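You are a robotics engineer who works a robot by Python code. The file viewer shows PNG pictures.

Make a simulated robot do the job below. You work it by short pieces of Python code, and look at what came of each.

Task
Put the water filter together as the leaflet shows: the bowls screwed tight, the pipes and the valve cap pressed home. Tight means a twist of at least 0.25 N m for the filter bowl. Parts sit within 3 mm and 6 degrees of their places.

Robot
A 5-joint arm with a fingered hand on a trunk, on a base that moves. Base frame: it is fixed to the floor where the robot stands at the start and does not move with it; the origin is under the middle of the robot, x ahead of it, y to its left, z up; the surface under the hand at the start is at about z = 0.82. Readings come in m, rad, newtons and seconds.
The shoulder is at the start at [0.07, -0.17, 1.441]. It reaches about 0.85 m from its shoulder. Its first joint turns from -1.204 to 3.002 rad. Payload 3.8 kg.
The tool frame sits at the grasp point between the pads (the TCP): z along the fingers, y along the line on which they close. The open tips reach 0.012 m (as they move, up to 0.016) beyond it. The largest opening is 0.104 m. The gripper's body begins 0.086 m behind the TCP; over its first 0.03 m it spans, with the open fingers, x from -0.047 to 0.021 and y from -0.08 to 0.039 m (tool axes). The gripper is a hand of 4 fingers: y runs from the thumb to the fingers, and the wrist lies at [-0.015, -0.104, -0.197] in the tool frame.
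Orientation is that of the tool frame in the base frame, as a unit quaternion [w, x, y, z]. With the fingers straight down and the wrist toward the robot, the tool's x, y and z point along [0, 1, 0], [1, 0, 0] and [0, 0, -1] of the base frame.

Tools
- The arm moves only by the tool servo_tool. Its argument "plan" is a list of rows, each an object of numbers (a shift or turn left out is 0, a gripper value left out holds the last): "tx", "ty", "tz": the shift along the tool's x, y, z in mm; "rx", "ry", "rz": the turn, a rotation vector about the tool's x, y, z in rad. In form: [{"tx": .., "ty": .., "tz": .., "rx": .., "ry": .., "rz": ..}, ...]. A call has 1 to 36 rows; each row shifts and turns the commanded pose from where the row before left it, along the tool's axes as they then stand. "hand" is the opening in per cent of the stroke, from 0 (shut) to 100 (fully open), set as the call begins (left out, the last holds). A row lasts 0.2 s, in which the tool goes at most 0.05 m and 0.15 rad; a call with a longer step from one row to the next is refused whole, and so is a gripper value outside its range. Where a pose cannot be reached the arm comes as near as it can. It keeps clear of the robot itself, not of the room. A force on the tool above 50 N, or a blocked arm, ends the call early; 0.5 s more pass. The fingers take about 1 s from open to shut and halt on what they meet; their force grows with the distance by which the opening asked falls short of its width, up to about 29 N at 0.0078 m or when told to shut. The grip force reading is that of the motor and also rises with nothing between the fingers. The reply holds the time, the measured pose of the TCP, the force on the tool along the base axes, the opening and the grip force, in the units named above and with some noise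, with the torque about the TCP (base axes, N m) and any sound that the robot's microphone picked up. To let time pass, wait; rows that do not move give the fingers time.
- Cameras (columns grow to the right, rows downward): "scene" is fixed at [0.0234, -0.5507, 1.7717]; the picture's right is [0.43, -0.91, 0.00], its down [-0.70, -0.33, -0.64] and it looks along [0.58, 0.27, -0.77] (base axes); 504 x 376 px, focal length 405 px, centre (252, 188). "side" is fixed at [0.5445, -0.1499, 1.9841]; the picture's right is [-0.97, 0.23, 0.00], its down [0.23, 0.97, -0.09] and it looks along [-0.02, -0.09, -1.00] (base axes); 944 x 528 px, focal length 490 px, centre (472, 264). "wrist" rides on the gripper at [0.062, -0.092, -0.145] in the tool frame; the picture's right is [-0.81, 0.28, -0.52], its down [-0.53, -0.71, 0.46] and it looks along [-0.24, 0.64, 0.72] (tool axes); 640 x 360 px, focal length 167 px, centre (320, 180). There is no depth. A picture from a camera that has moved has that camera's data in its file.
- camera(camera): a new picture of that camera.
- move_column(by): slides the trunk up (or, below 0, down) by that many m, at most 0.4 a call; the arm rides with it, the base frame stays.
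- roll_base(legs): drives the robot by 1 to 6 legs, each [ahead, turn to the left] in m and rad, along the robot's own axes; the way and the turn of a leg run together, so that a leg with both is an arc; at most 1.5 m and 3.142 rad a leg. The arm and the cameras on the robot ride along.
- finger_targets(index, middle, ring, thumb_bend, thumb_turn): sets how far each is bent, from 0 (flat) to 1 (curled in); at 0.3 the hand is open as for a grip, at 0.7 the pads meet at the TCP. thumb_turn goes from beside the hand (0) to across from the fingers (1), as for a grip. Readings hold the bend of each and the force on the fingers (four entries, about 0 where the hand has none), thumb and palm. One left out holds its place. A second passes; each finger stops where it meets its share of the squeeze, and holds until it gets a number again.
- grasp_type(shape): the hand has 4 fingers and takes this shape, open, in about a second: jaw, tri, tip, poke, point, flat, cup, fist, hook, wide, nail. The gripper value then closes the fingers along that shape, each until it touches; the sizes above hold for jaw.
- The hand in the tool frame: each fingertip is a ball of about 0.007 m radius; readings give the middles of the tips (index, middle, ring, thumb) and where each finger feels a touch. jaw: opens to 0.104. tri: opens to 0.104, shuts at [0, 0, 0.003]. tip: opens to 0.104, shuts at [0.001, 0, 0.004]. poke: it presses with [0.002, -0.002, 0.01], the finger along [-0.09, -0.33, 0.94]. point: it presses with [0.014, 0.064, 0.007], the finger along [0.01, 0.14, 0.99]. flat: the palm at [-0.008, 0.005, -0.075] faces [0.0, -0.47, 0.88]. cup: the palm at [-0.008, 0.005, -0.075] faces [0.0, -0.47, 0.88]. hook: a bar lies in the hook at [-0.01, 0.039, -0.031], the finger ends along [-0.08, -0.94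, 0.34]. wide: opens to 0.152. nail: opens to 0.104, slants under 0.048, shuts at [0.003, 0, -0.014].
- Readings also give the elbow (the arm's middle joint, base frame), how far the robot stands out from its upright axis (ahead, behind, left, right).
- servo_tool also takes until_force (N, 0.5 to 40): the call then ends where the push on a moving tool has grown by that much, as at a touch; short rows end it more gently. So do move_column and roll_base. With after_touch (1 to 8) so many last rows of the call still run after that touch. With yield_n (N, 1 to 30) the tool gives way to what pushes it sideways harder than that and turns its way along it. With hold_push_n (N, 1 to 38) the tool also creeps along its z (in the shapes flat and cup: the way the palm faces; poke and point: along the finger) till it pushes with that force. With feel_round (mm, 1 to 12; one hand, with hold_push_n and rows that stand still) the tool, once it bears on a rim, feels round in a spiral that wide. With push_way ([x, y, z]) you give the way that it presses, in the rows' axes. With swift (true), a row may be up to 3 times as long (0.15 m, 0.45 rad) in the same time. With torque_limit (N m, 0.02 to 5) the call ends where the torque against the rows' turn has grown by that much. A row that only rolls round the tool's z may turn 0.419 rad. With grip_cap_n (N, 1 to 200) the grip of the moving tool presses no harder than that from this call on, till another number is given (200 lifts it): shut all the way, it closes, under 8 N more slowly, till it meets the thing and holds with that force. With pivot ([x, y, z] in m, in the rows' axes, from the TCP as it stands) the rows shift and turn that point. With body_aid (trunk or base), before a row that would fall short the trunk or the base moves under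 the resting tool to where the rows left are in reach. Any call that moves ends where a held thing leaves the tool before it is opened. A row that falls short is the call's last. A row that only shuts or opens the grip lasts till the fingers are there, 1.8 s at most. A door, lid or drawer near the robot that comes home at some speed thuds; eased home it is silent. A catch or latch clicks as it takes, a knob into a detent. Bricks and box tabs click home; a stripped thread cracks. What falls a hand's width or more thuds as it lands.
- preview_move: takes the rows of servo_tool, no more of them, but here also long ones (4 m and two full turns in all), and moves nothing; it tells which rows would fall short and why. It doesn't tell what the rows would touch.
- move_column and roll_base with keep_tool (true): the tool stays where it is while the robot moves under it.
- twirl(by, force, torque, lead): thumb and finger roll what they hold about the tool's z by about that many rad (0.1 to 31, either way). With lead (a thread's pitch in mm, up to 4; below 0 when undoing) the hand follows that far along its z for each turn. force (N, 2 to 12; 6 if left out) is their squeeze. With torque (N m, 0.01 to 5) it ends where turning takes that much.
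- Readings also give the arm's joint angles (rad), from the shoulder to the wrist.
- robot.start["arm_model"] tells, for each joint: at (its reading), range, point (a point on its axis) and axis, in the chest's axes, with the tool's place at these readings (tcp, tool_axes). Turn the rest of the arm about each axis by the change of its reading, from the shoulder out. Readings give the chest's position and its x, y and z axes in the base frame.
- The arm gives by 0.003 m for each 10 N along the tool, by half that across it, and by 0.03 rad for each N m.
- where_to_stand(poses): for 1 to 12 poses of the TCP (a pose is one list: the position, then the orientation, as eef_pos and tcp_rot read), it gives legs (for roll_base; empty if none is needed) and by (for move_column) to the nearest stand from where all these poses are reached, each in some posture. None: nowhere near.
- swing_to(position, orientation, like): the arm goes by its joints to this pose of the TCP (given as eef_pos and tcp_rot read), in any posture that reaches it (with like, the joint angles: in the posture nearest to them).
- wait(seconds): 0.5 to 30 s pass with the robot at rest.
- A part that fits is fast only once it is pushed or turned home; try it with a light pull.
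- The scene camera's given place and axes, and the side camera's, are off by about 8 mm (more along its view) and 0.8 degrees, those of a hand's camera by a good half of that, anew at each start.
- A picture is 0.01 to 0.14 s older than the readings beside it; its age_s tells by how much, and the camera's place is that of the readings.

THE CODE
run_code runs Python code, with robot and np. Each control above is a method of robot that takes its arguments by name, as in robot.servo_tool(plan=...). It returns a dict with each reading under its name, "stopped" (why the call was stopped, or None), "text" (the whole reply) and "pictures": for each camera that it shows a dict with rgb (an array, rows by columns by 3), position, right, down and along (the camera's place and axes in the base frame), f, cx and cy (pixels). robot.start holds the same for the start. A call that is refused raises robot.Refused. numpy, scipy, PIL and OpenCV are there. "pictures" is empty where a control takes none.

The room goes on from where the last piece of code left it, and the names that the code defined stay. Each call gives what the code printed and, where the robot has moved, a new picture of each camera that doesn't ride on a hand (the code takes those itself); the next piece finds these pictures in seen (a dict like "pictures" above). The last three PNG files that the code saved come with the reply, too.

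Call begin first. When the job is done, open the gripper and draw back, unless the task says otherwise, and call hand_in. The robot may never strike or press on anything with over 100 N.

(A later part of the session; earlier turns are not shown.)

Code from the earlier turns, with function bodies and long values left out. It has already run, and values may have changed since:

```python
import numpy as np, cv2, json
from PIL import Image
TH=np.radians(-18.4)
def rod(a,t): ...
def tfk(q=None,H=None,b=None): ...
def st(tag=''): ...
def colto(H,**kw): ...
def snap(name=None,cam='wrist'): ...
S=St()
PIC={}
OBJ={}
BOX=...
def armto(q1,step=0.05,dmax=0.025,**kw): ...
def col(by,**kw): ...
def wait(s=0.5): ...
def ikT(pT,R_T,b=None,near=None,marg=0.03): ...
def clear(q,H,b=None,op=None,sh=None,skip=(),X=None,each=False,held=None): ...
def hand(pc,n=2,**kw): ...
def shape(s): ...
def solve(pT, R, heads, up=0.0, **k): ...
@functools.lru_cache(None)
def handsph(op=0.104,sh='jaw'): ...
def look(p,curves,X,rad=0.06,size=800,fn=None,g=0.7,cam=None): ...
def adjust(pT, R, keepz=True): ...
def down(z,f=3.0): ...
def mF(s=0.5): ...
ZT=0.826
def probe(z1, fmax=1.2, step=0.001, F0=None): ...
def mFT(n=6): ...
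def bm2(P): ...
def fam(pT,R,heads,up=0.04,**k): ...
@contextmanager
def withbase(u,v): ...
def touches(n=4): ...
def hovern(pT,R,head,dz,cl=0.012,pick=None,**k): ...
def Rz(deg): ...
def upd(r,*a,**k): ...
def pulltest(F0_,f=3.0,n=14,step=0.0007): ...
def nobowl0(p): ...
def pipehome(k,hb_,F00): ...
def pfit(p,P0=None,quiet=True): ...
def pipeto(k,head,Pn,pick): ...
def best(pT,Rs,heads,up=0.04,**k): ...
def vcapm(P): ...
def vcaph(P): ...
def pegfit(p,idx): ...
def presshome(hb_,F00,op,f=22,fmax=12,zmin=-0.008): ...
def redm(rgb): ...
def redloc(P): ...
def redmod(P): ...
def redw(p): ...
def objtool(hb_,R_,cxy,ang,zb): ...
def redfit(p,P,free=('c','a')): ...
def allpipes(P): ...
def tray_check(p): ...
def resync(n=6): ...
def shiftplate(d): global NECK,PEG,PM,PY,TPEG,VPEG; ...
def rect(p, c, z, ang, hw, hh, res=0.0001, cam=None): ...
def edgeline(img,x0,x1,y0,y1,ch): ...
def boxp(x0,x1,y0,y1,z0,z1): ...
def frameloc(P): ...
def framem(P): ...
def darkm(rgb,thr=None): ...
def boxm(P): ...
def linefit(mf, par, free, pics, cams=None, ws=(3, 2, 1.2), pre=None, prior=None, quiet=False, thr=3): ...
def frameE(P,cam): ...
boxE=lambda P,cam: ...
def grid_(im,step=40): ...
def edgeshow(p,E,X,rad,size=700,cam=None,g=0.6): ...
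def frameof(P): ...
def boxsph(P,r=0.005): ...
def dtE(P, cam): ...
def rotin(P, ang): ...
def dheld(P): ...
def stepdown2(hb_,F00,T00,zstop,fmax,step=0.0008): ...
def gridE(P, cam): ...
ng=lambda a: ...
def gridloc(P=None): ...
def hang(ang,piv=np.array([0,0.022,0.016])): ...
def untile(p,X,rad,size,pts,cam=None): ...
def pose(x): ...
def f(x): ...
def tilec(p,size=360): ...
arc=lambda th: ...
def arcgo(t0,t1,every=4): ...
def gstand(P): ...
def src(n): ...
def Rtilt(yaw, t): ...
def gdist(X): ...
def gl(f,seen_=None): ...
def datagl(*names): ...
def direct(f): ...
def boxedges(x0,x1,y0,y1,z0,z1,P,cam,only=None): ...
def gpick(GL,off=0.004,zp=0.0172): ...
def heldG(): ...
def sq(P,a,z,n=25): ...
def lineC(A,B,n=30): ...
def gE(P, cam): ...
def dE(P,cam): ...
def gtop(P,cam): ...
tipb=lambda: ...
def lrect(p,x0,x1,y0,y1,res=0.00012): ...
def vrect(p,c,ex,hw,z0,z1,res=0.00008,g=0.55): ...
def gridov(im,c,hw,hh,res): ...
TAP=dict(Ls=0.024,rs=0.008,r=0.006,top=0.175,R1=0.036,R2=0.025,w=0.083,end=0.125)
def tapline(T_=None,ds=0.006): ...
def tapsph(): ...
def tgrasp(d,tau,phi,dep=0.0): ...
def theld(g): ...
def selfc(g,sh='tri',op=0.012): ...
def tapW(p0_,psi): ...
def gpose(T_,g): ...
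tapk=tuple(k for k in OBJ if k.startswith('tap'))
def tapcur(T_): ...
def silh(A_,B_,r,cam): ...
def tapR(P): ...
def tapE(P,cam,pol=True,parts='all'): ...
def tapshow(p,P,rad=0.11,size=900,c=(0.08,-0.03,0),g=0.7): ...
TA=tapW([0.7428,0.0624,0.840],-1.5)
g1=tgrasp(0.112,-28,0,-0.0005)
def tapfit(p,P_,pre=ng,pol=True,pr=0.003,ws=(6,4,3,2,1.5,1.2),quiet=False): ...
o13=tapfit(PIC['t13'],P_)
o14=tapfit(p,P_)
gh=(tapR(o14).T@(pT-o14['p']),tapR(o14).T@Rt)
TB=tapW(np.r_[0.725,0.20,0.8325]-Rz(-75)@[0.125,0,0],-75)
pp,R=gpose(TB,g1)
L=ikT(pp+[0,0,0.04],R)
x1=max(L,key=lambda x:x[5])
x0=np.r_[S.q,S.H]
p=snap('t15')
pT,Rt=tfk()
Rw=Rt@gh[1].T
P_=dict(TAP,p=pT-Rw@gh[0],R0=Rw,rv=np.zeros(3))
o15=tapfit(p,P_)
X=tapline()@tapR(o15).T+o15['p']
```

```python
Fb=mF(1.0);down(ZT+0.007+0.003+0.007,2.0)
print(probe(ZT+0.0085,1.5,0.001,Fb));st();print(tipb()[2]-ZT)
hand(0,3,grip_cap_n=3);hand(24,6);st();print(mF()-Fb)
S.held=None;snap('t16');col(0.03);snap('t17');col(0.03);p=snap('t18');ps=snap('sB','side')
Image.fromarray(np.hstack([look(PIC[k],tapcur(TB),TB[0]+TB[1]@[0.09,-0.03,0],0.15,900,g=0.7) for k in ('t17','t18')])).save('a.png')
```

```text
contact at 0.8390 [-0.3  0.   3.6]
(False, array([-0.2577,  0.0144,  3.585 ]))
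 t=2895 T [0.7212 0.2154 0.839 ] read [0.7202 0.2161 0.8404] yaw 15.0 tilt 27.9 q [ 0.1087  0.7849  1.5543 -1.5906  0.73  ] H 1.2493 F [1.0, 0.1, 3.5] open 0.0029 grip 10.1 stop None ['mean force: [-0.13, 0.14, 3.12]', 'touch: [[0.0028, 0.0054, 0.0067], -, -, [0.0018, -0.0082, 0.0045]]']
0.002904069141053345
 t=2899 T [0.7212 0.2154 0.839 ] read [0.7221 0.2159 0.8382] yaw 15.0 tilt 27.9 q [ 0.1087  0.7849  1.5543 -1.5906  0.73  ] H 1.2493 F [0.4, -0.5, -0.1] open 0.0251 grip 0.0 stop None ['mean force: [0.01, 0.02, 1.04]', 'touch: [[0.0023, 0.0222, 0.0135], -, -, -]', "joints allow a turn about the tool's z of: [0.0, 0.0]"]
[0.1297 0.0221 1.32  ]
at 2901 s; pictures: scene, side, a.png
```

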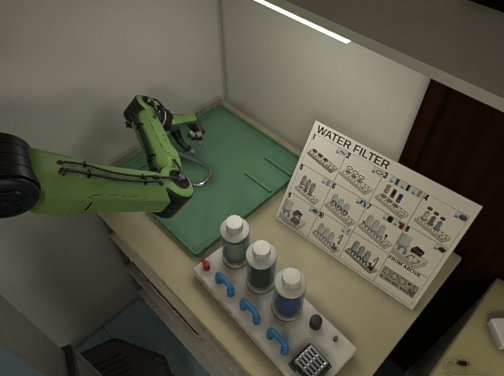

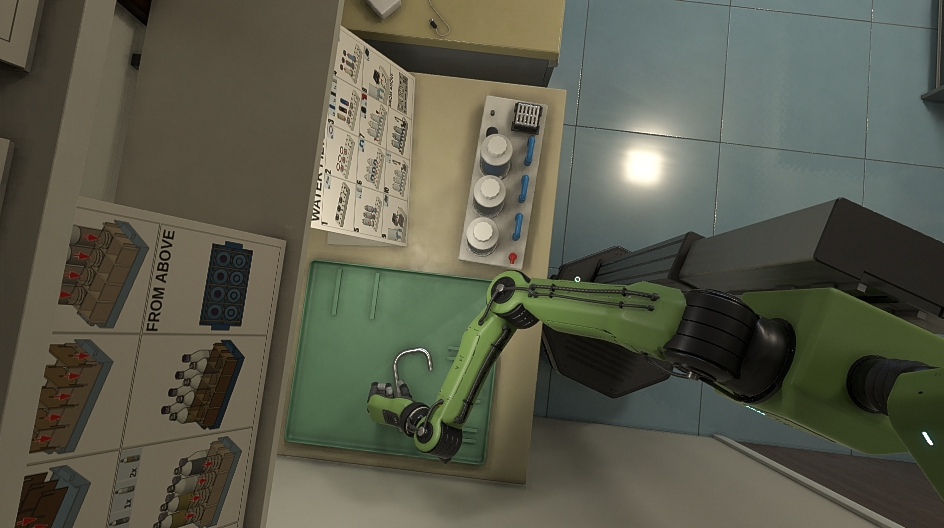

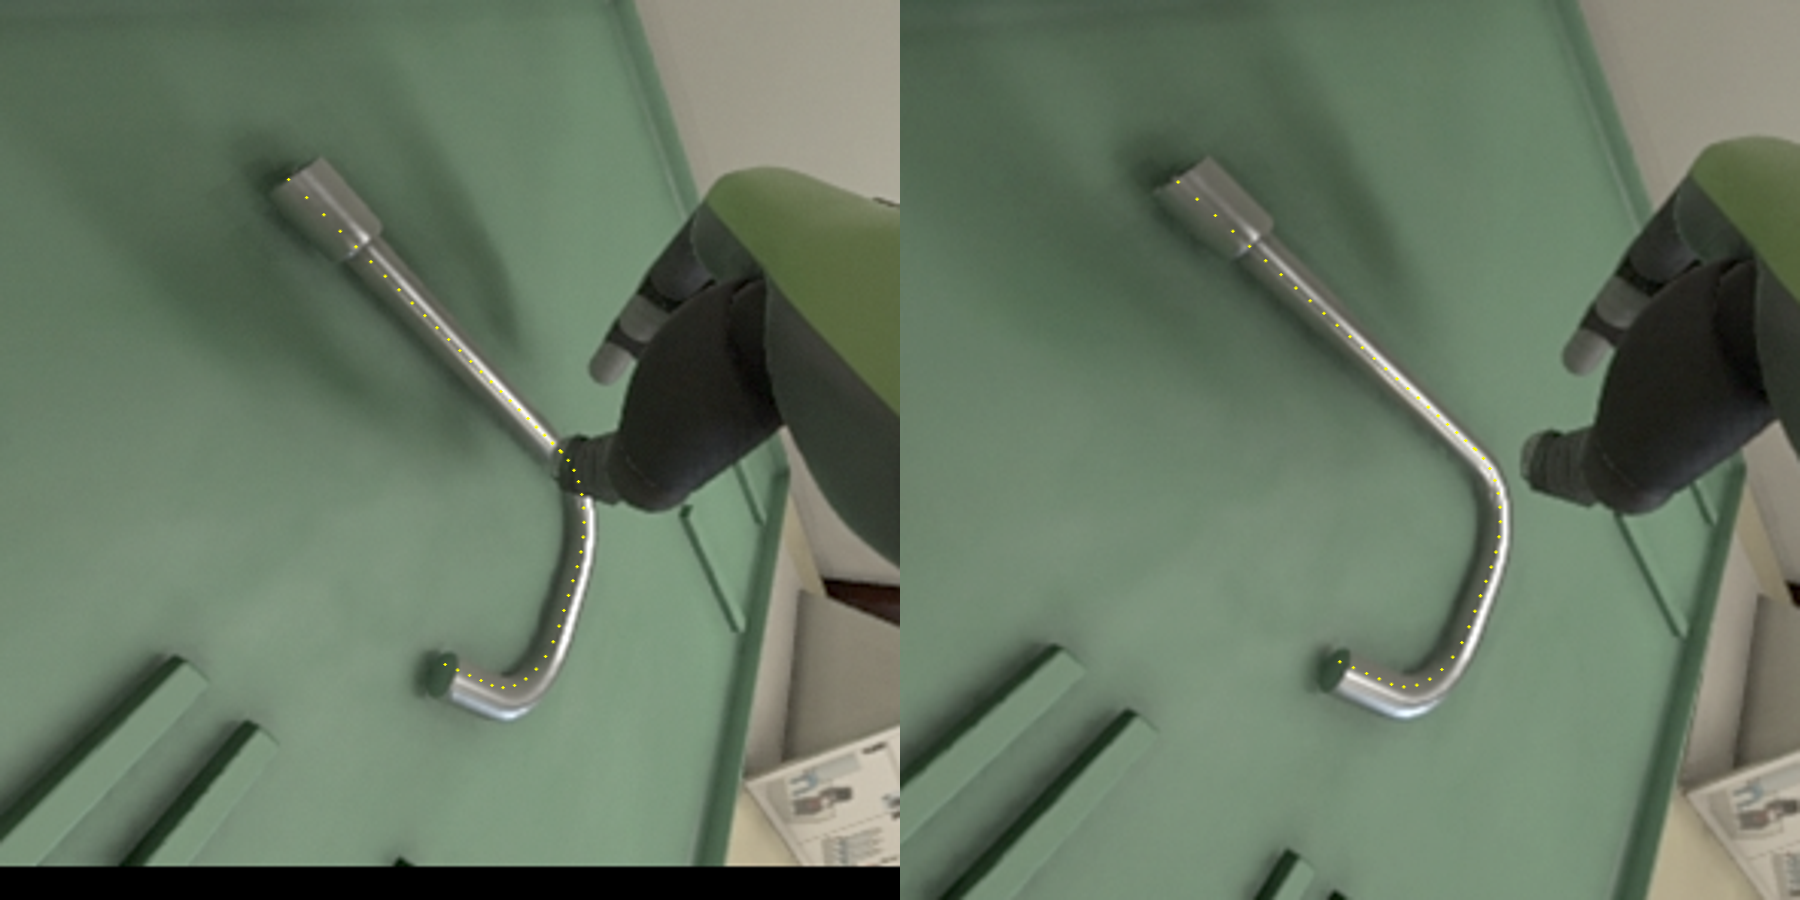

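```python
RL=rod(np.array([0,1.,0]),0.0128)   # it rests on socket and bend
def lyingP(P): return dict(P,p=np.r_[P['c'],ZT+0.0083],R0=Rz(np.degrees(P['a']))@RL,rv=np.zeros(3))
def lyE(P,cam): return tapE(lyingP(P),cam)
PL=dict(TAP,c=TB[0][:2].copy(),a=np.radians(-76.5))
oL=linefit(lyE,PL,['c','a'],[PIC[k] for k in ('t17','t18')],pre=ng,ws=(5,3,2,1.5))
oL2=linefit(lyE,oL,['c','a','top','R1','R2','w','r','rs'],[PIC[k] for k in ('t17','t18')],pre=ng,ws=(2,1.5))
P_=lyingP(oL);TB=(P_['p'],P_['R0'])
X=tapsph();XW=X[:,:3]@TB[1].T+TB[0]
for i in range(0,len(X),2): OBJ['tap:%d'%i]=[XW[i,0],XW[i,1],0.009,0.82,ZT+0.016]
g2=tgrasp(0.125,40,0,-0.0018);pp,R=gpose(TB,g2);fam(pp,R,[72,76,80],0.04,op=0.03,sh='tip',skip=('tap','floor','table'))
hand(28,3,grip_cap_n=30)
ok=hovern(pp,R,None,0.05,cl=0.015,pick=lambda x:x[5]);print(ok);st()
p=snap('t19')
Image.fromarray(np.hstack([tapshow(PIC['t18'],lyingP(oL2),0.15),tapshow(p,lyingP(oL2),0.12)])).save('a.png')
```

```text
linefit n 262 med 0.40 {'c': [0.695, 0.3186], 'a': -1.3432}
linefit n 183 med 0.38 {'c': [0.6986, 0.2971], 'a': -1.3345, 'top': 0.1496, 'R1': 0.0362, 'R2': 0.0247, 'w': 0.0817, 'r': 0.0067, 'rs': 0.0077}
   head 72 [-0.51  1.01  1.17  0.1   2.14  1.34] jm 0.64 0.0368 b0k
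   head 76 [-0.43  0.89  0.94  0.24  2.06  1.38] jm 0.72 0.0517 rail6
   head 80 [-0.34  0.82  0.67  0.4   2.    1.41] jm 0.63 0.0517 rail6
True
 t=2911 T [0.724  0.1935 0.8865] read [0.7246 0.1935 0.8867] yaw 13.0 tilt 40.7 q [-0.5494  1.0811  1.289   0.0318  2.1995] H 1.3585 F [-0.1, 1.1, 0.4] open 0.0279 grip 0.1 stop None ["joints allow a turn about the tool's z of: [0.0, 0.0]"]
at 2911 s; pictures: scene, side, a.png
```

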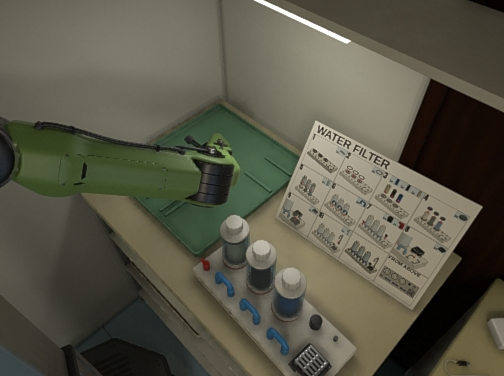

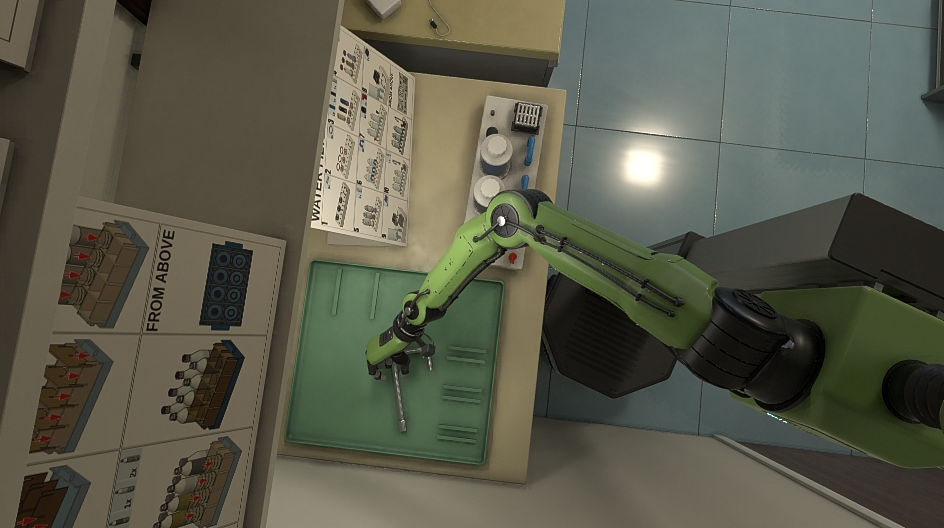

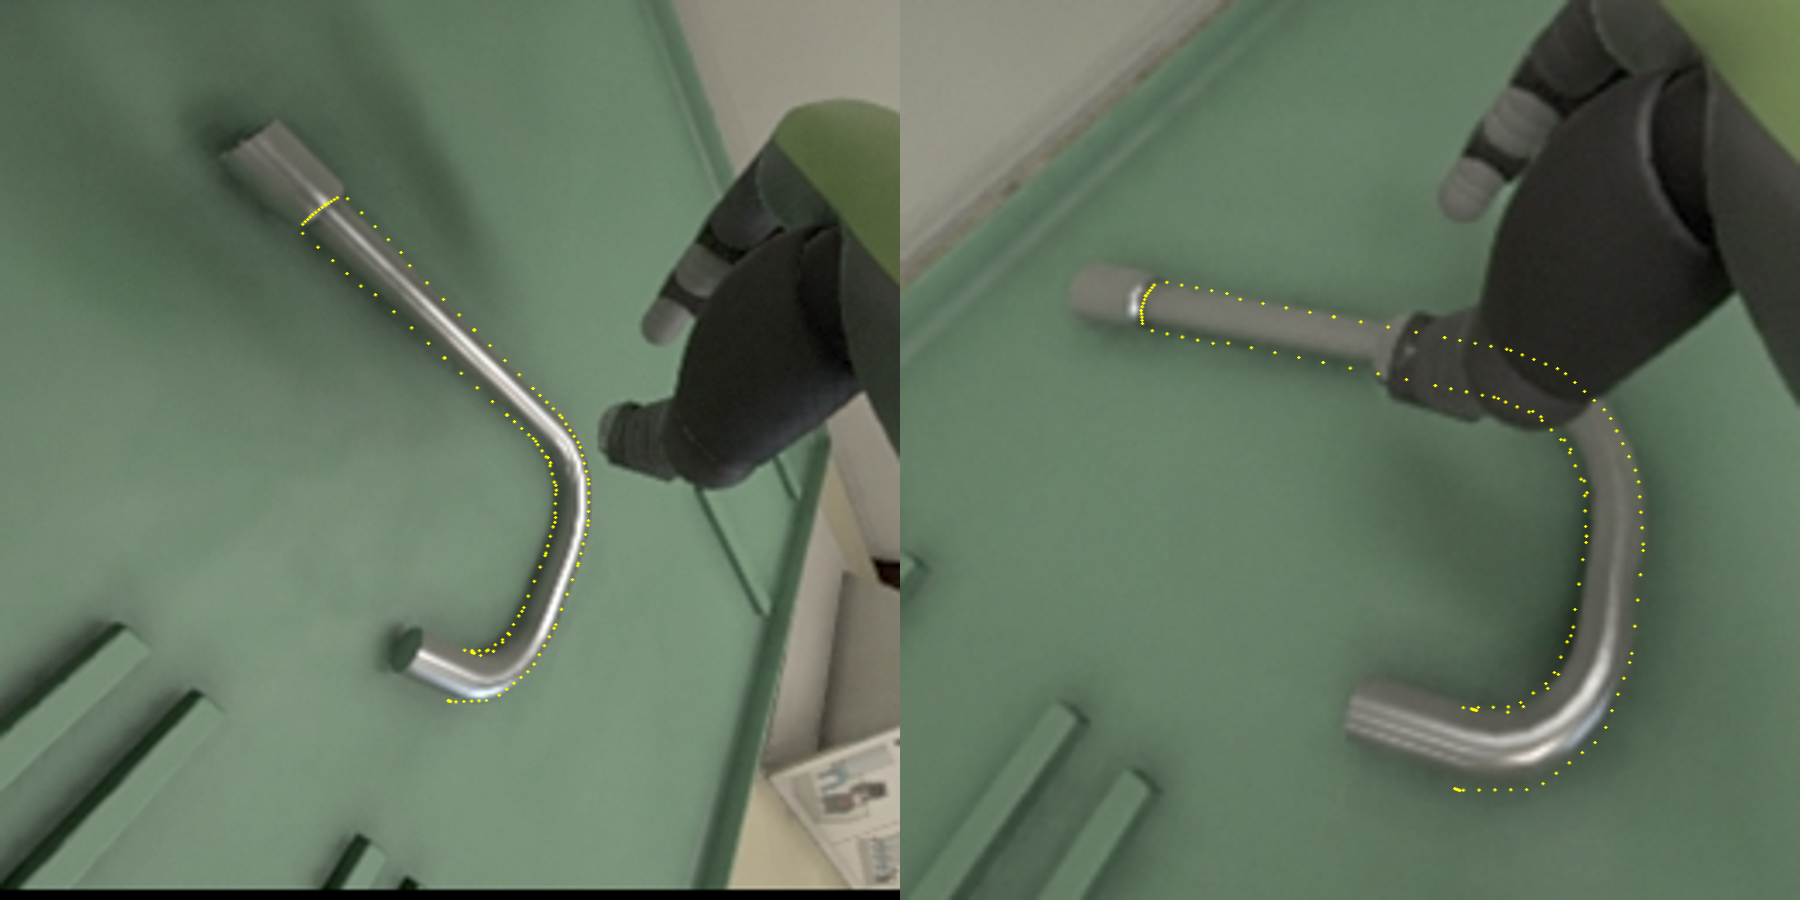

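```python
pr={k:0.0005 for k in ('top','R1','R2','w','r','rs')}
oL3=linefit(lyE,oL,['c','a'],[PIC['t19']],pre=ng,ws=(4,3,2,1.5))
oL4=linefit(lyE,oL3,['c','a','top','R1','R2','w','r','rs'],[PIC['t19']],pre=ng,ws=(2,1.5),prior=pr)
oL5=linefit(lyE,oL,['c','a','top','R1','R2','w','r','rs'],[PIC[k] for k in ('t17','t18','t19')],pre=ng,ws=(2,1.5),prior=pr)
Image.fromarray(np.hstack([tapshow(PIC['t18'],lyingP(oL5),0.15),tapshow(PIC['t19'],lyingP(oL5),0.12)])).save('a.png')
```

```text
linefit n 113 med 0.42 {'c': [0.6944, 0.3197], 'a': -1.3329}
linefit n 120 med 0.35 {'c': [0.6942, 0.3201], 'a': -1.3294, 'top': 0.173, 'R1': 0.0339, 'R2': 0.0219, 'w': 0.0822, 'r': 0.0062, 'rs': 0.0093}
linefit n 371 med 0.42 {'c': [0.694, 0.3199], 'a': -1.338, 'top': 0.1734, 'R1': 0.0336, 'R2': 0.0243, 'w': 0.0819, 'r': 0.0063, 'rs': 0.0088}
at 2911 s; pictures: a.png
```

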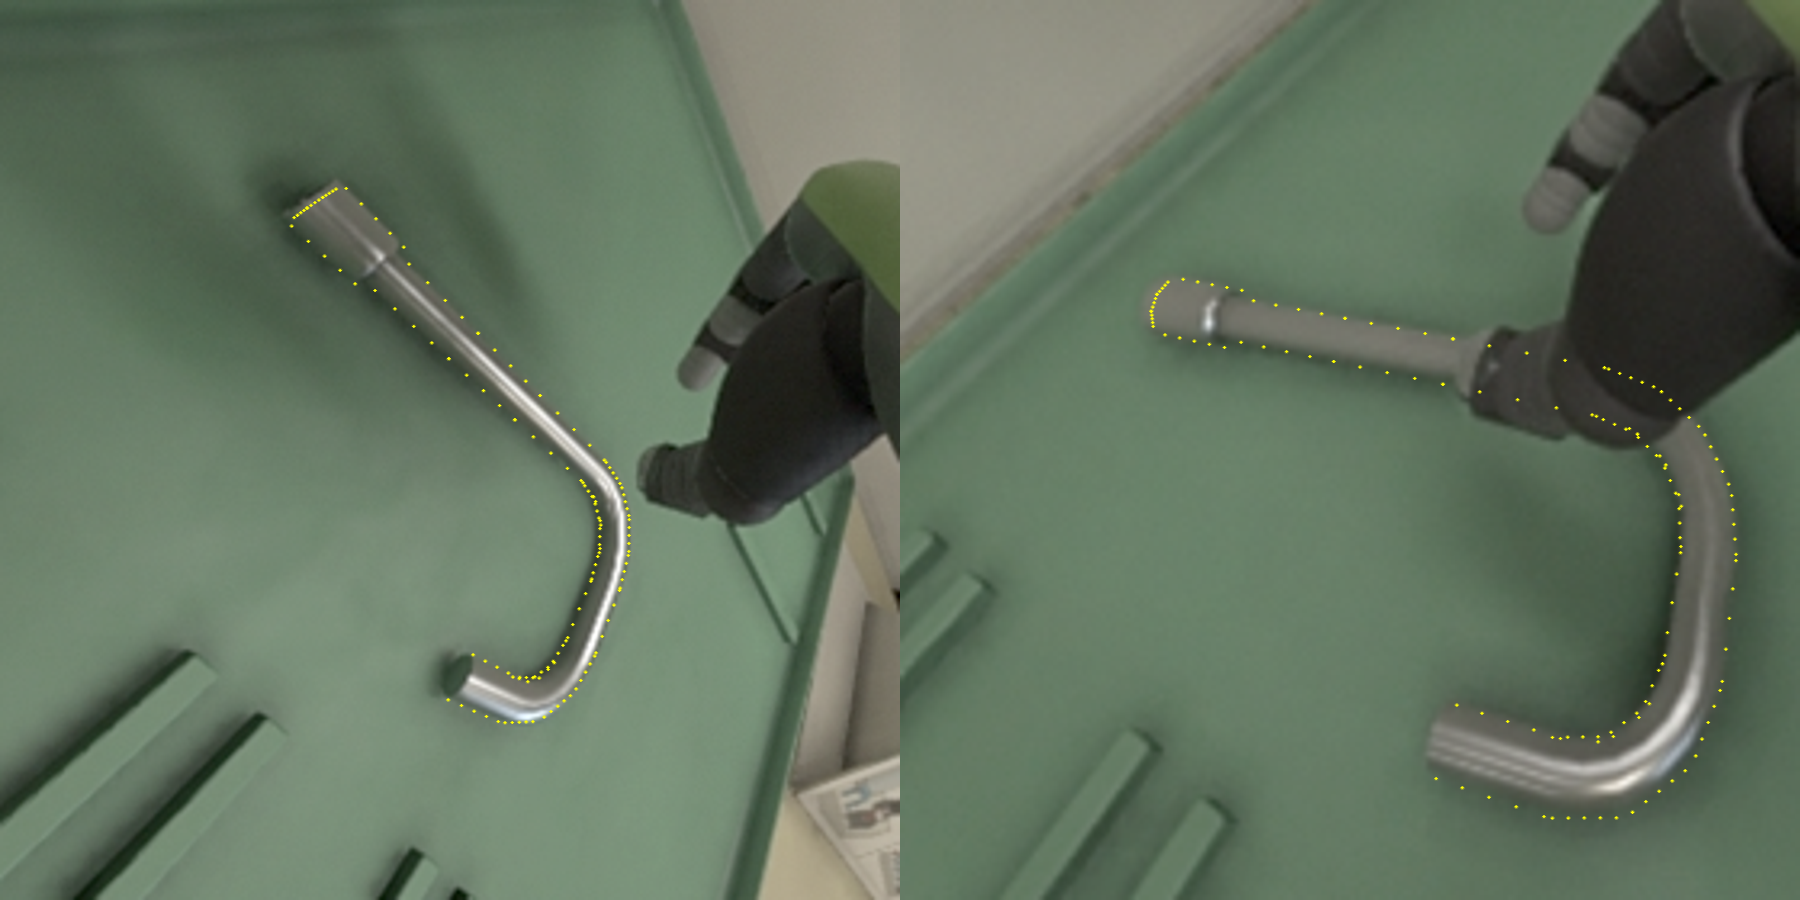

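```python
TAP.update(top=0.175,R1=0.034,R2=0.024,w=0.082,end=0.125,r=0.006,rs=0.0088,Ls=0.0245)
a_=-1.335;c_=np.array([0.6942,0.320])-0.0015*np.array([np.cos(a_),np.sin(a_)]);PL=dict(TAP,c=c_,a=a_);P_=lyingP(PL);TB=(P_['p'],P_['R0'])
g2=tgrasp(0.126,40,0,-0.0018);pp,R=gpose(TB,g2);pp=pp+R@np.array([0,0.0015,0])
adjust(pp+[0,0,0.05],R);down(pp[2]+0.005,2.0);Fb=mF(1.0);Fb0,Tb0=mFT()
print(probe(pp[2]-0.002,1.0,0.0007,Fb));st();print(pp,tipb()[2]-ZT)
```

```text
contact at 0.8375 [ 0.1 -0.9  3.3]
(False, array([ 0.1465, -0.8523,  3.3   ]))
 t=2927 T [0.7258 0.1959 0.8375] read [0.7249 0.1968 0.8384] yaw 13.4 tilt 40.7 q [-0.5584  1.1021  1.2984  0.0325  2.2174] H 1.3033 F [-0.1, -0.1, 2.7] open 0.0289 grip 0.1 stop None ['mean force: [-0.37, -0.79, 3.48]', 'touch: [[-0.0054, 0.0226, 0.0108], -, -, [-0.0045, -0.0241, 0.0108]]']
[0.7255 0.1959 0.8367] 0.0018301904047687279
at 2927 s; pictures: scene, side
```

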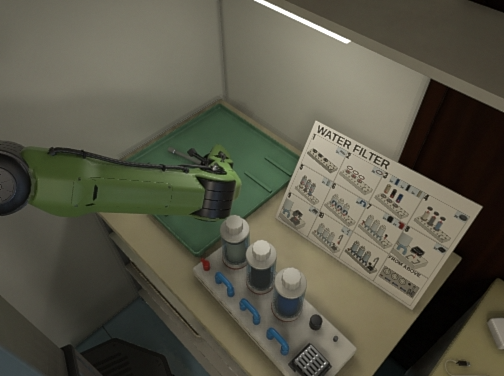

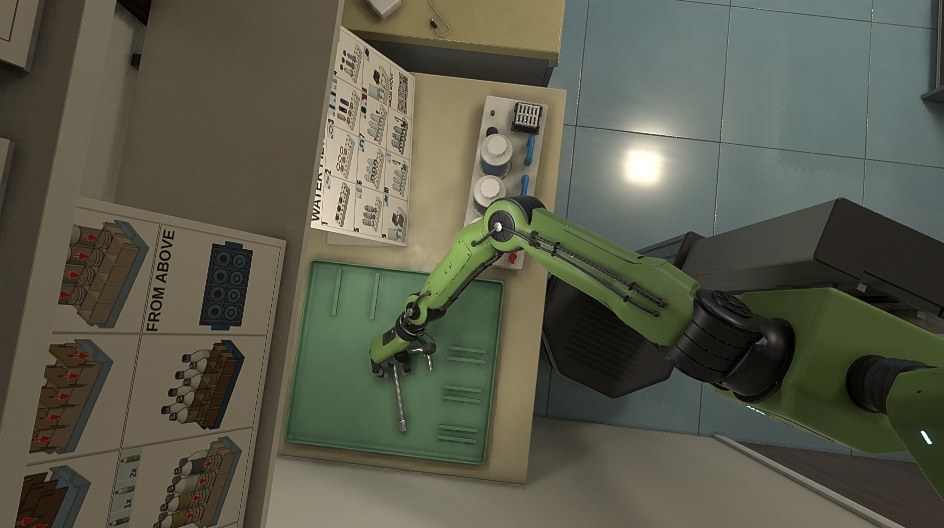

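```python
col(0.0004);print(mF()-Fb)
hand(0,10,grip_cap_n=4);st();print(mF()-Fb,S.r['fingertips'])
hand(0,5,grip_cap_n=9);st();print(mF()-Fb,S.r['fingertips'])
snap('t20');col(0.004);print(mF()-Fb);col(0.010);st();F1,T1=mFT(6);print('F',(F1-Fb0).round(2),'T',(T1-Tb0).round(3));print(touches(),S.r['fingertips'])
p=snap('t21');P_=dict(TAP,p=TB[0]+[0,0,tfk()[0][2]-0.8379],R0=TB[1],rv=np.zeros(3))
Image.fromarray(np.hstack([tapshow(PIC['t20'],dict(P_,p=TB[0]),0.12),tapshow(p,P_,0.12)])).save('a.png')
```

```text
[-0.4554  0.0066  3.4   ]
 t=2930 T [0.7258 0.1959 0.8379] read [0.7255 0.1962 0.8381] yaw 13.4 tilt 40.7 q [-0.5584  1.1021  1.2986  0.0323  2.2176] H 1.3037 F [-0.4, 0.6, 1.6] open 0.0064 grip 3.4 stop None ['mean force: [-0.08, -0.05, 2.0]', 'touch: [[-0.0007, 0.0028, 0.0051], -, -, [-0.0016, -0.0105, 0.0065]]', "joints allow a turn about the tool's z of: [0.0, 0.0]"]
[-0.3765 -0.2622  1.25  ] [[0.0005, 0.0088, 0.004], [-0.0082, -0.0036, -0.053], [-0.0251, -0.0061, -0.0591], [0.0008, -0.0141, 0.003]]
 t=2931 T [0.7258 0.1959 0.8379] read [0.7247 0.196  0.8376] yaw 13.4 tilt 40.7 q [-0.5584  1.1021  1.2986  0.0323  2.2176] H 1.3037 F [0.2, 0.1, 0.8] open 0.0075 grip 4.1 stop None ['mean force: [-0.67, 0.13, 1.19]', 'touch: [[0.0008, 0.0039, 0.005], -, -, [0.0003, -0.0094, 0.005]]', "joints allow a turn about the tool's z of: [0.0, 0.0]"]
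[-0.1741 -0.3319  0.43  ] [[0.0005, 0.0088, 0.004], [-0.0082, -0.0037, -0.0552], [-0.0242, -0.0056, -0.0615], [0.0008, -0.0141, 0.003]]
[ 0.095   0.2213 -0.81  ]
 t=2934 T [0.7258 0.1958 0.8517] read [0.7259 0.1955 0.8508] yaw 13.4 tilt 40.7 q [-0.5583  1.1017  1.2986  0.0321  2.2175] H 1.3177 F [-0.6, 0.6, -0.3] open 0.0038 grip 3.9 stop None ['touch: [[-0.001, 0.0038, 0.0061], -, -, [-0.0011, -0.0069, 0.0051]]']
F [ 0.04 -0.32 -0.51] T [-0.013  0.003  0.005]
[array([-0.0001,  0.0037,  0.0051]), None, None, array([-0.0008, -0.0072,  0.0049])] [[0.0006, 0.0077, 0.0034], [-0.0082, -0.0037, -0.0552], [-0.0254, -0.0052, -0.0618], [0.0012, -0.0134, 0.0031]]
at 2941 s; pictures: scene, side, a.png
```

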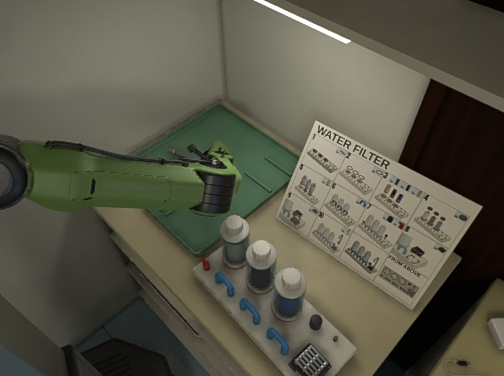

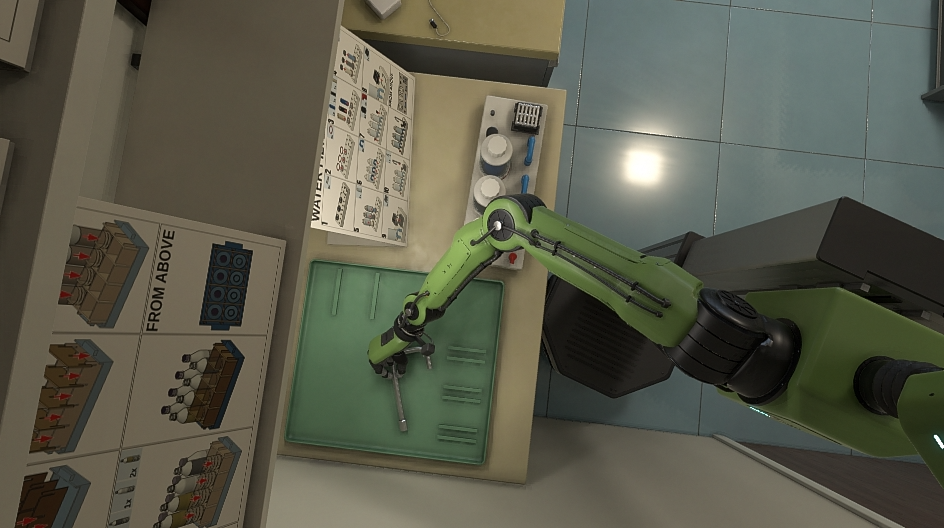

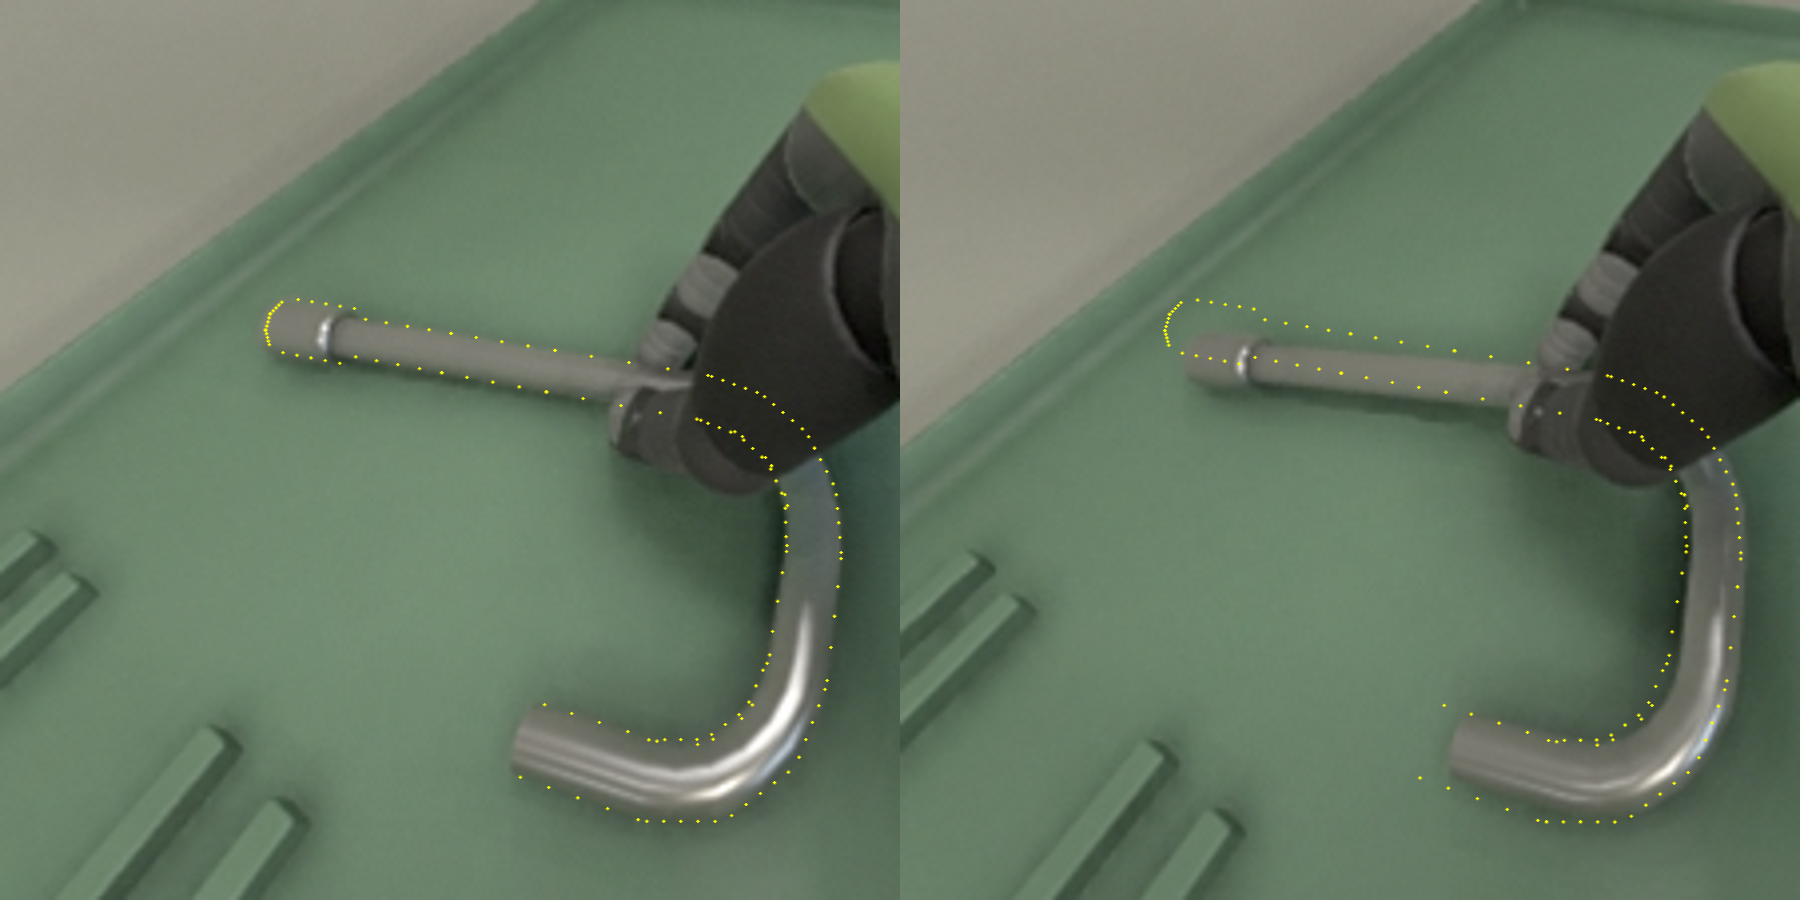

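```python
down(0.8405,2.0);print(probe(0.838,1.0,0.0008,Fb));hand(26,6);st();col(0.05);st()
p=snap('t22');oL=linefit(lyE,PL,['c','a'],[p],pre=ng,ws=(4,3,2,1.5))
print(handsph(0.012,'nail')[[0,1,2,3,4,5,6,27,28,29,30,31,32]].round(4))
ims=[]
for k in ('prof_tip15','prof_nail40','prof_nail15'):
    q_=PIC[k];print(k,q_['rgb'].shape,[kk for kk in q_.keys()], q_['r']['fingertips'] if 'r' in q_ and 'fingertips' in q_['r'] else None)
    pT_,R_=tfk(q_['q'],q_['H'],q_['b']);ims.append(look(q_,[],pT_,0.07,600,g=0.5))
Image.fromarray(np.hstack(ims)).save('a.png')
```

```text
contact at 0.8445 [-0.  -0.9  3.2]
(False, array([-0.0006, -0.9171,  3.185 ]))
 t=2947 T [0.7264 0.1954 0.843 ] read [0.7259 0.1951 0.8441] yaw 13.3 tilt 40.7 q [-0.559   1.1027  1.2977  0.0317  2.219 ] H 1.3090 F [0.7, 0.2, -0.7] open 0.027 grip 0.1 stop None ['mean force: [-0.16, 0.0, 0.25]', "joints allow a turn about the tool's z of: [0.0, 0.0]"]
 t=2949 T [0.7265 0.1953 0.8931] read [0.7278 0.1937 0.8937] yaw 13.3 tilt 40.7 q [-0.5593  1.1031  1.2973  0.0324  2.2196] H 1.3590 F [-0.3, -0.7, -0.5] open 0.027 grip 0.1 stop None 
linefit n 123 med 0.39 {'c': [0.6905, 0.3208], 'a': -1.3089}
[[ 0.002   0.013  -0.0145  0.007 ]
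 [ 0.0023  0.0183 -0.0163  0.0073]
 [ 0.0027  0.0237 -0.0182  0.0077]
 [ 0.003   0.029  -0.02    0.008 ]
 [ 0.0037  0.0317 -0.029   0.0085]
 [ 0.0043  0.0343 -0.038   0.009 ]
 [ 0.005   0.037  -0.047   0.0095]
 [ 0.002  -0.013  -0.015   0.007 ]
 [ 0.0018 -0.0185 -0.0162  0.0074]
 [ 0.0015 -0.024  -0.0175  0.0078]
 [ 0.0012 -0.0295 -0.0188  0.0081]
 [ 0.001  -0.035  -0.02    0.0085]
 [ 0.0008 -0.0375 -0.0295  0.0091]]
prof_tip15 (528, 944, 3) ['position', 'right', 'down', 'along', 'f', 'cx', 'cy', 'age_s', 'rgb'] None
Traceback (most recent call last):
  File "code274", line 7, in <module>
    pT_,R_=tfk(q_['q'],q_['H'],q_['b']);ims.append(look(q_,[],pT_,0.07,600,g=0.5))
               ~~^^^^^
KeyError: 'q'
at 2949 s; pictures: scene, side
```

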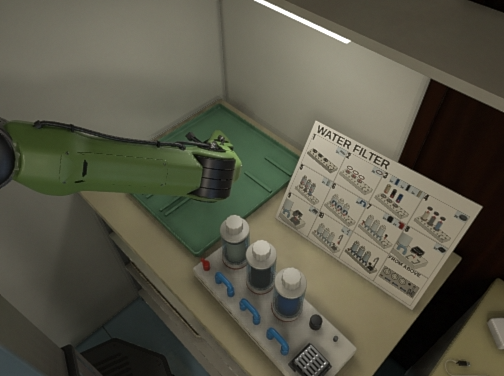

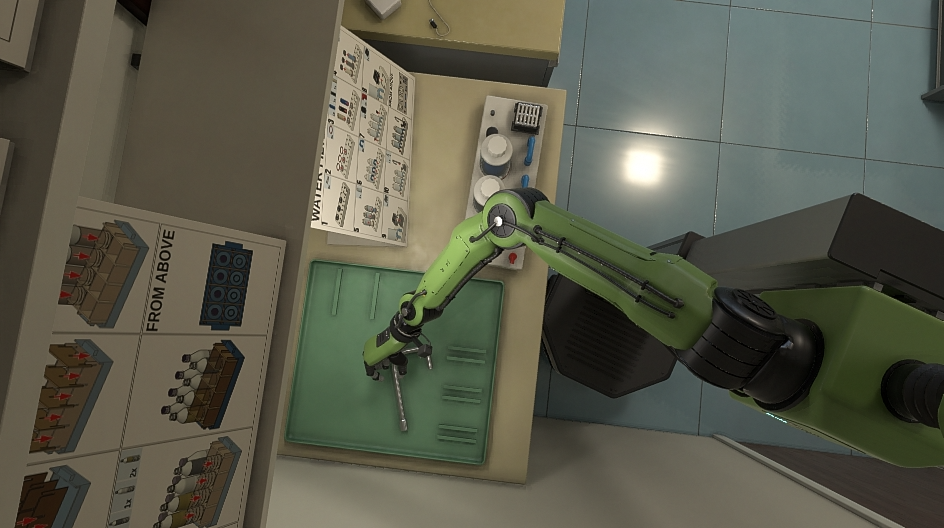

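```python
P_=dict(TAP,p=TB[0]+[0,0,0.002],R0=TB[1],rv=np.zeros(3))
P_['R0']=TB[1]@rod(np.array([0,1.,0]),-0.09)@rod(np.array([1.,0,0]),0.12)
o21=tapfit(PIC['t21'],P_,pr=0.002);X=tapline()@tapR(o21).T+o21['p'];print((X[[0,21,33,-1],2]-ZT).round(4))
Image.fromarray(tapshow(PIC['t21'],o21,0.12)).save('a.png')
for k in ['rail0','rail1','rail4','rail5','rail2','rail3']: print(k,np.round(BOX[k][0],4),np.round(BOX[k][1],4))
for psi in (-90,-84):
  TR_=tapW(np.r_[0.602,0.166,0.8395]-Rz(psi)@[0.125,0,0],psi)
  for bu,bv in ((0.05,0.03),(0.0,0.03),(-0.06,0.03),(-0.12,0.03),(-0.05,0.085)):
    with withbase(bu,bv):
        g=tgrasp(0.125,40,0);pp,R=gpose(TR_,g);L=solve(pp,R,range(40,85,4),0.04,op=0.03,sh='tip',skip=('tap','floor','table','rail'));L.sort(key=lambda l:-l[0])
        print(psi,bu,bv,'pick',[(l[0],l[1],round(np.degrees(l[2][6]-TH)),l[2][:6].round(2).tolist()) for l in L[:1]])
        g=tgrasp(0.118,0,0);pp,R=gpose(TR_,g);L=solve(pp,R,range(0,85,4),0.04,op=0.03,sh='tip',skip=('tap','floor','table','rail'));L.sort(key=lambda l:-l[0])
        print('        put',[(l[0],l[1],round(np.degrees(l[2][6]-TH)),l[2][:6].round(2).tolist()) for l in L[:1]])
```

```text
linefit n 137 med 0.40 {'p': [0.6938, 0.32, 0.831], 'rv': [-0.0218, -0.0849, 0.0144]}
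[0.005  0.0199 0.019  0.0037]
rail0 [0.52   0.1231 0.8   ] [0.6082 0.13   0.8335]
rail1 [0.5203 0.1468 0.8   ] [0.6092 0.1536 0.8335]
rail4 [0.5224 0.2132 0.8   ] [0.6118 0.2198 0.8335]
rail5 [0.5226 0.2378 0.8   ] [0.6118 0.2445 0.8335]
rail2 [0.5251 0.3036 0.8   ] [0.6125 0.3099 0.8335]
rail3 [0.525  0.3306 0.8   ] [0.6127 0.3368 0.8335]
-90 0.05 0.03 pick [(0.0064, 'rail1', 48, [-0.69, 1.81, 2.31, -0.84, 2.84, 1.12])]
        put [(0.0136, 'rail1', 76, [-0.47, 0.74, 1.64, -1.13, 1.69, 1.41])]
-90 0.0 0.03 pick [(0.0064, 'rail1', 48, [-0.69, 1.87, 2.13, -0.67, 2.9, 1.12])]
        put [(0.0135, 'rail1', 52, [0.11, 0.52, 1.84, -1.56, 0.95, 1.26])]
-90 -0.06 0.03 pick [(0.0065, 'rail1', 52, [-0.7, 1.76, 1.89, -0.48, 2.84, 1.14])]
        put [(0.0135, 'rail1', 48, [0.32, 0.47, 1.62, -1.49, 0.79, 1.24])]
-90 -0.12 0.03 pick [(0.0065, 'rail1', 56, [-0.71, 1.71, 1.64, -0.29, 2.84, 1.15])]
        put [(0.0135, 'rail1', 44, [0.85, 0.46, 1.53, -1.84, 0.5, 1.03])]
-90 -0.05 0.085 pick [(0.0064, 'rail1', 44, [-0.67, 1.84, 1.94, -0.42, 2.83, 1.12])]
        put [(0.0135, 'rail1', 40, [0.34, 0.4, 1.73, -1.56, 0.66, 1.21])]
-84 0.05 0.03 pick [(0.0047, 'rail1', 44, [-0.64, 1.97, 2.28, -0.67, 2.9, 1.09])]
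        put [(0.0115, 'rail1', 84, [-0.67, 0.82, 1.59, -0.96, 1.87, 1.43])]
-84 0.0 0.03 pick [(0.0047, 'rail1', 48, [-0.66, 1.8, 2.08, -0.53, 2.77, 1.12])]
        put [(0.0113, 'rail1', 68, [-0.21, 0.63, 1.38, -0.92, 1.3, 1.44])]
-84 -0.06 0.03 pick [(0.0048, 'rail1', 48, [-0.67, 1.92, 1.87, -0.32, 2.88, 1.1])]
        put [(0.0112, 'rail1', 44, [0.37, 0.38, 1.6, -1.45, 0.62, 1.24])]
-84 -0.12 0.03 pick [(0.0048, 'rail1', 52, [-0.68, 1.86, 1.63, -0.13, 2.87, 1.1])]
        put [(0.0113, 'rail1', 40, [0.91, 0.36, 1.49, -1.82, 0.37, 1.02])]
-84 -0.05 0.085 pick [(0.0048, 'rail1', 40, [-0.62, 2.01, 1.92, -0.25, 2.89, 1.07])]
        put [(0.0112, 'rail1', 36, [0.38, 0.31, 1.68, -1.49, 0.49, 1.22])]
at 2949 s; pictures: a.png
```

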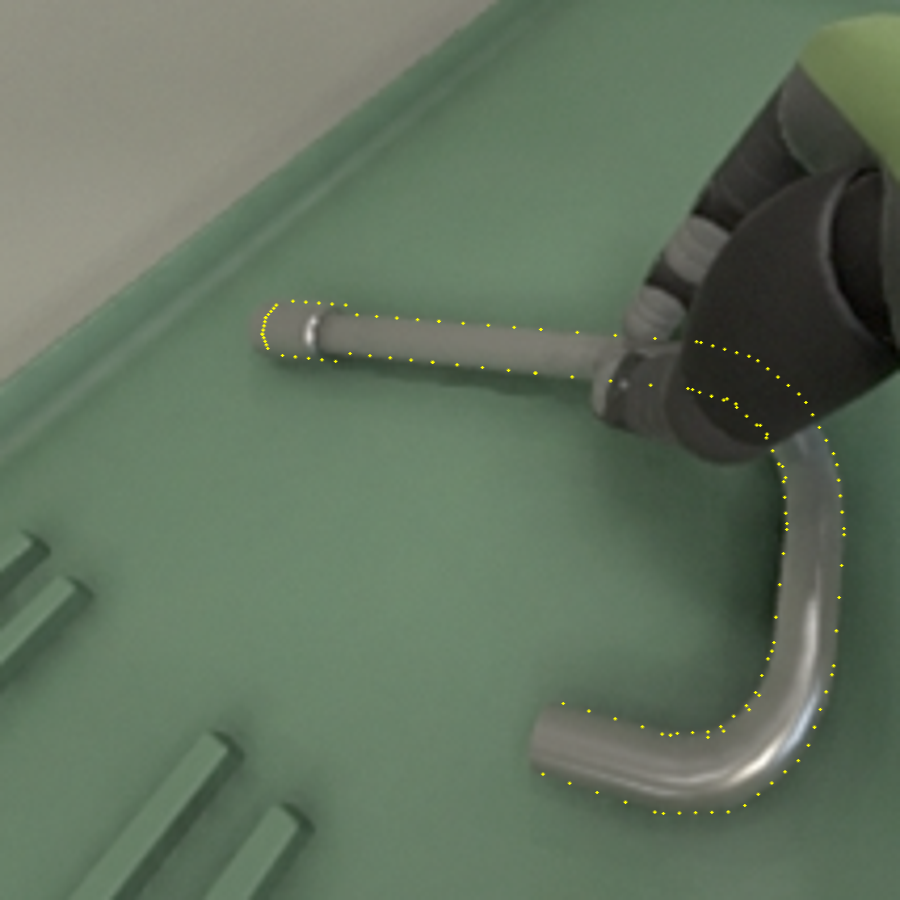

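```python
col(0.02);shape('nail')
for pc in (30,22,12,6):
    hand(pc,5,grip_cap_n=30);print(pc,S.r['opening'] if 'opening' in S.r else S.op,S.r['fingertips'])
hand(26,4)
RS=('tap','floor','table','rail0','rail1','rail4','rail5')
TR_=tapW([0.600,0.2985,0.8395],-90)
for bu,bv in ((0.0538,0.03),(0.0,0.03),(-0.06,0.03)):
    with withbase(bu,bv):
        g=tgrasp(0.126,40,0,0.0015);pp,R=gpose(TR_,g);print(bu);fam(pp,R,range(40,85,4),0.04,op=0.03,sh='tip',skip=RS)
PL=dict(TAP,c=oL['c'],a=oL['a']);P_=lyingP(PL);TB=(P_['p'],P_['R0'])
def ngrasp(d,tau):
    R=Rtilt(90,-tau);return np.array([d,0,0])-R@np.array([0.001,0,-0.0145]),R
for tau in (-5,-10):
    g=ngrasp(0.119,tau)
    pp,R=gpose(TB,g);print('npick',tau);fam(pp,R,range(46,85,4),0.04,op=0.026,sh='nail',skip=RS)
    pp,R=gpose(TR_,g);print('nput');fam(pp,R,range(46,85,4),0.04,op=0.026,sh='nail',skip=RS)
```

```text
30 0.0318 [[0.0022, 0.0235, -0.0147], [-0.0091, -0.0038, -0.0471], [-0.025, -0.0075, -0.0559], [0.0024, -0.0238, -0.0144]]
22 0.0232 [[0.0018, 0.0194, -0.0144], [-0.0091, -0.0038, -0.0471], [-0.0246, -0.0068, -0.056], [0.0024, -0.0192, -0.015]]
12 0.0128 [[0.0029, 0.0142, -0.0134], [-0.0091, -0.0038, -0.0471], [-0.0246, -0.0073, -0.0546], [0.003, -0.0138, -0.0154]]
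6 0.0067 [[0.0026, 0.0101, -0.0142], [-0.0091, -0.0038, -0.0471], [-0.0246, -0.0073, -0.0546], [0.0016, -0.0108, -0.0147]]
0.0538
   head 48 [-0.7   1.88  2.33 -0.87  2.91  1.11] jm 0.09 0.022 b0k
   head 52 [-0.66  1.53  2.28 -0.87  2.61  1.15] jm 0.23 0.002 b0k
0.0
   head 52 [-0.68  1.67  2.1  -0.69  2.74  1.15] jm 0.26 0.0295 b0k
   head 56 [-0.63  1.34  2.01 -0.66  2.45  1.2 ] jm 0.51 0.0271 b0k
   head 60 [-0.33  0.67  1.4  -0.27  1.78  1.39] jm 0.82 0.0592 rimF
-0.06
   head 52 [-0.71  1.8   1.91 -0.5   2.88  1.13] jm 0.13 0.0546 b0
   head 56 [-0.68  1.58  1.85 -0.49  2.7   1.18] jm 0.31 0.051 b0
   head 60 [-0.62  1.32  1.74 -0.45  2.47  1.23] jm 0.53 0.0518 b0
   head 64 [-0.49  1.01  1.5  -0.31  2.18  1.31] jm 0.66 0.0592 rimF
   head 68 [-0.25  0.72  0.97  0.01  1.89  1.43] jm 0.90 0.0592 rimF
npick -5
   head 46 [ 0.42  0.37  1.53 -1.41  0.46  1.21] jm 0.60 0.032 plate
   head 50 [ 0.32  0.41  1.35 -1.16  0.56  1.3 ] jm 0.81 0.0858 b0
   head 54 [ 0.26  0.45  1.19 -0.98  0.64  1.35] jm 0.85 0.102 rail6
   head 58 [ 0.23  0.48  1.04 -0.83  0.72  1.4 ] jm 0.88 0.102 rail6
   head 62 [ 0.21  0.51  0.89 -0.7   0.79  1.43] jm 0.86 0.102 rail6
nput
   head 58 [ 0.    0.6   2.08 -1.82  1.06  1.21] jm 0.18 0.0075 plate
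   head 62 [-0.14  0.64  1.98 -1.64  1.21  1.27] jm 0.37 0.0482 rimF
   head 66 [-0.24  0.67  1.88 -1.5   1.33  1.31] jm 0.51 0.0482 rimF
   head 70 [-0.32  0.69  1.79 -1.39  1.44  1.35] jm 0.62 0.0483 rimF
   head 74 [-0.39  0.71  1.7  -1.3   1.55  1.38] jm 0.71 0.0483 rimF
   head 78 [-0.44  0.72  1.62 -1.21  1.64  1.4 ] jm 0.71 0.0483 rimF
   head 82 [-0.49  0.72  1.54 -1.14  1.72  1.42] jm 0.66 0.0483 rimF
npick -10
   head 50 [ 0.43  0.47  1.62 -1.57  0.47  1.17] jm 0.44 0.0145 plate
   head 54 [ 0.28  0.51  1.47 -1.31  0.59  1.27] jm 0.69 0.0685 red
   head 58 [ 0.2   0.54  1.33 -1.14  0.69  1.32] jm 0.87 0.0824 b0
   head 62 [ 0.15  0.57  1.19 -1.    0.78  1.37] jm 0.97 0.1054 rail6
   head 66 [ 0.11  0.59  1.06 -0.87  0.86  1.4 ] jm 0.99 0.1054 rail6
   head 70 [ 0.08  0.61  0.93 -0.76  0.93  1.43] jm 0.90 0.1054 rail6
nput
   head 62 [-0.06  0.66  2.04 -1.83  1.11  1.23] jm 0.18 0.0252 red
   head 66 [-0.19  0.68  1.93 -1.66  1.25  1.28] jm 0.35 0.0482 rimF
   head 70 [-0.28  0.69  1.82 -1.53  1.37  1.33] jm 0.48 0.0482 rimF
   head 74 [-0.35  0.7   1.72 -1.41  1.47  1.36] jm 0.59 0.0482 rimF
   head 78 [-0.4   0.7   1.62 -1.32  1.55  1.39] jm 0.69 0.0482 rimF
   head 82 [-0.44  0.7   1.52 -1.22  1.63  1.42] jm 0.71 0.0483 rimF
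at 2960 s; pictures: scene, side
```

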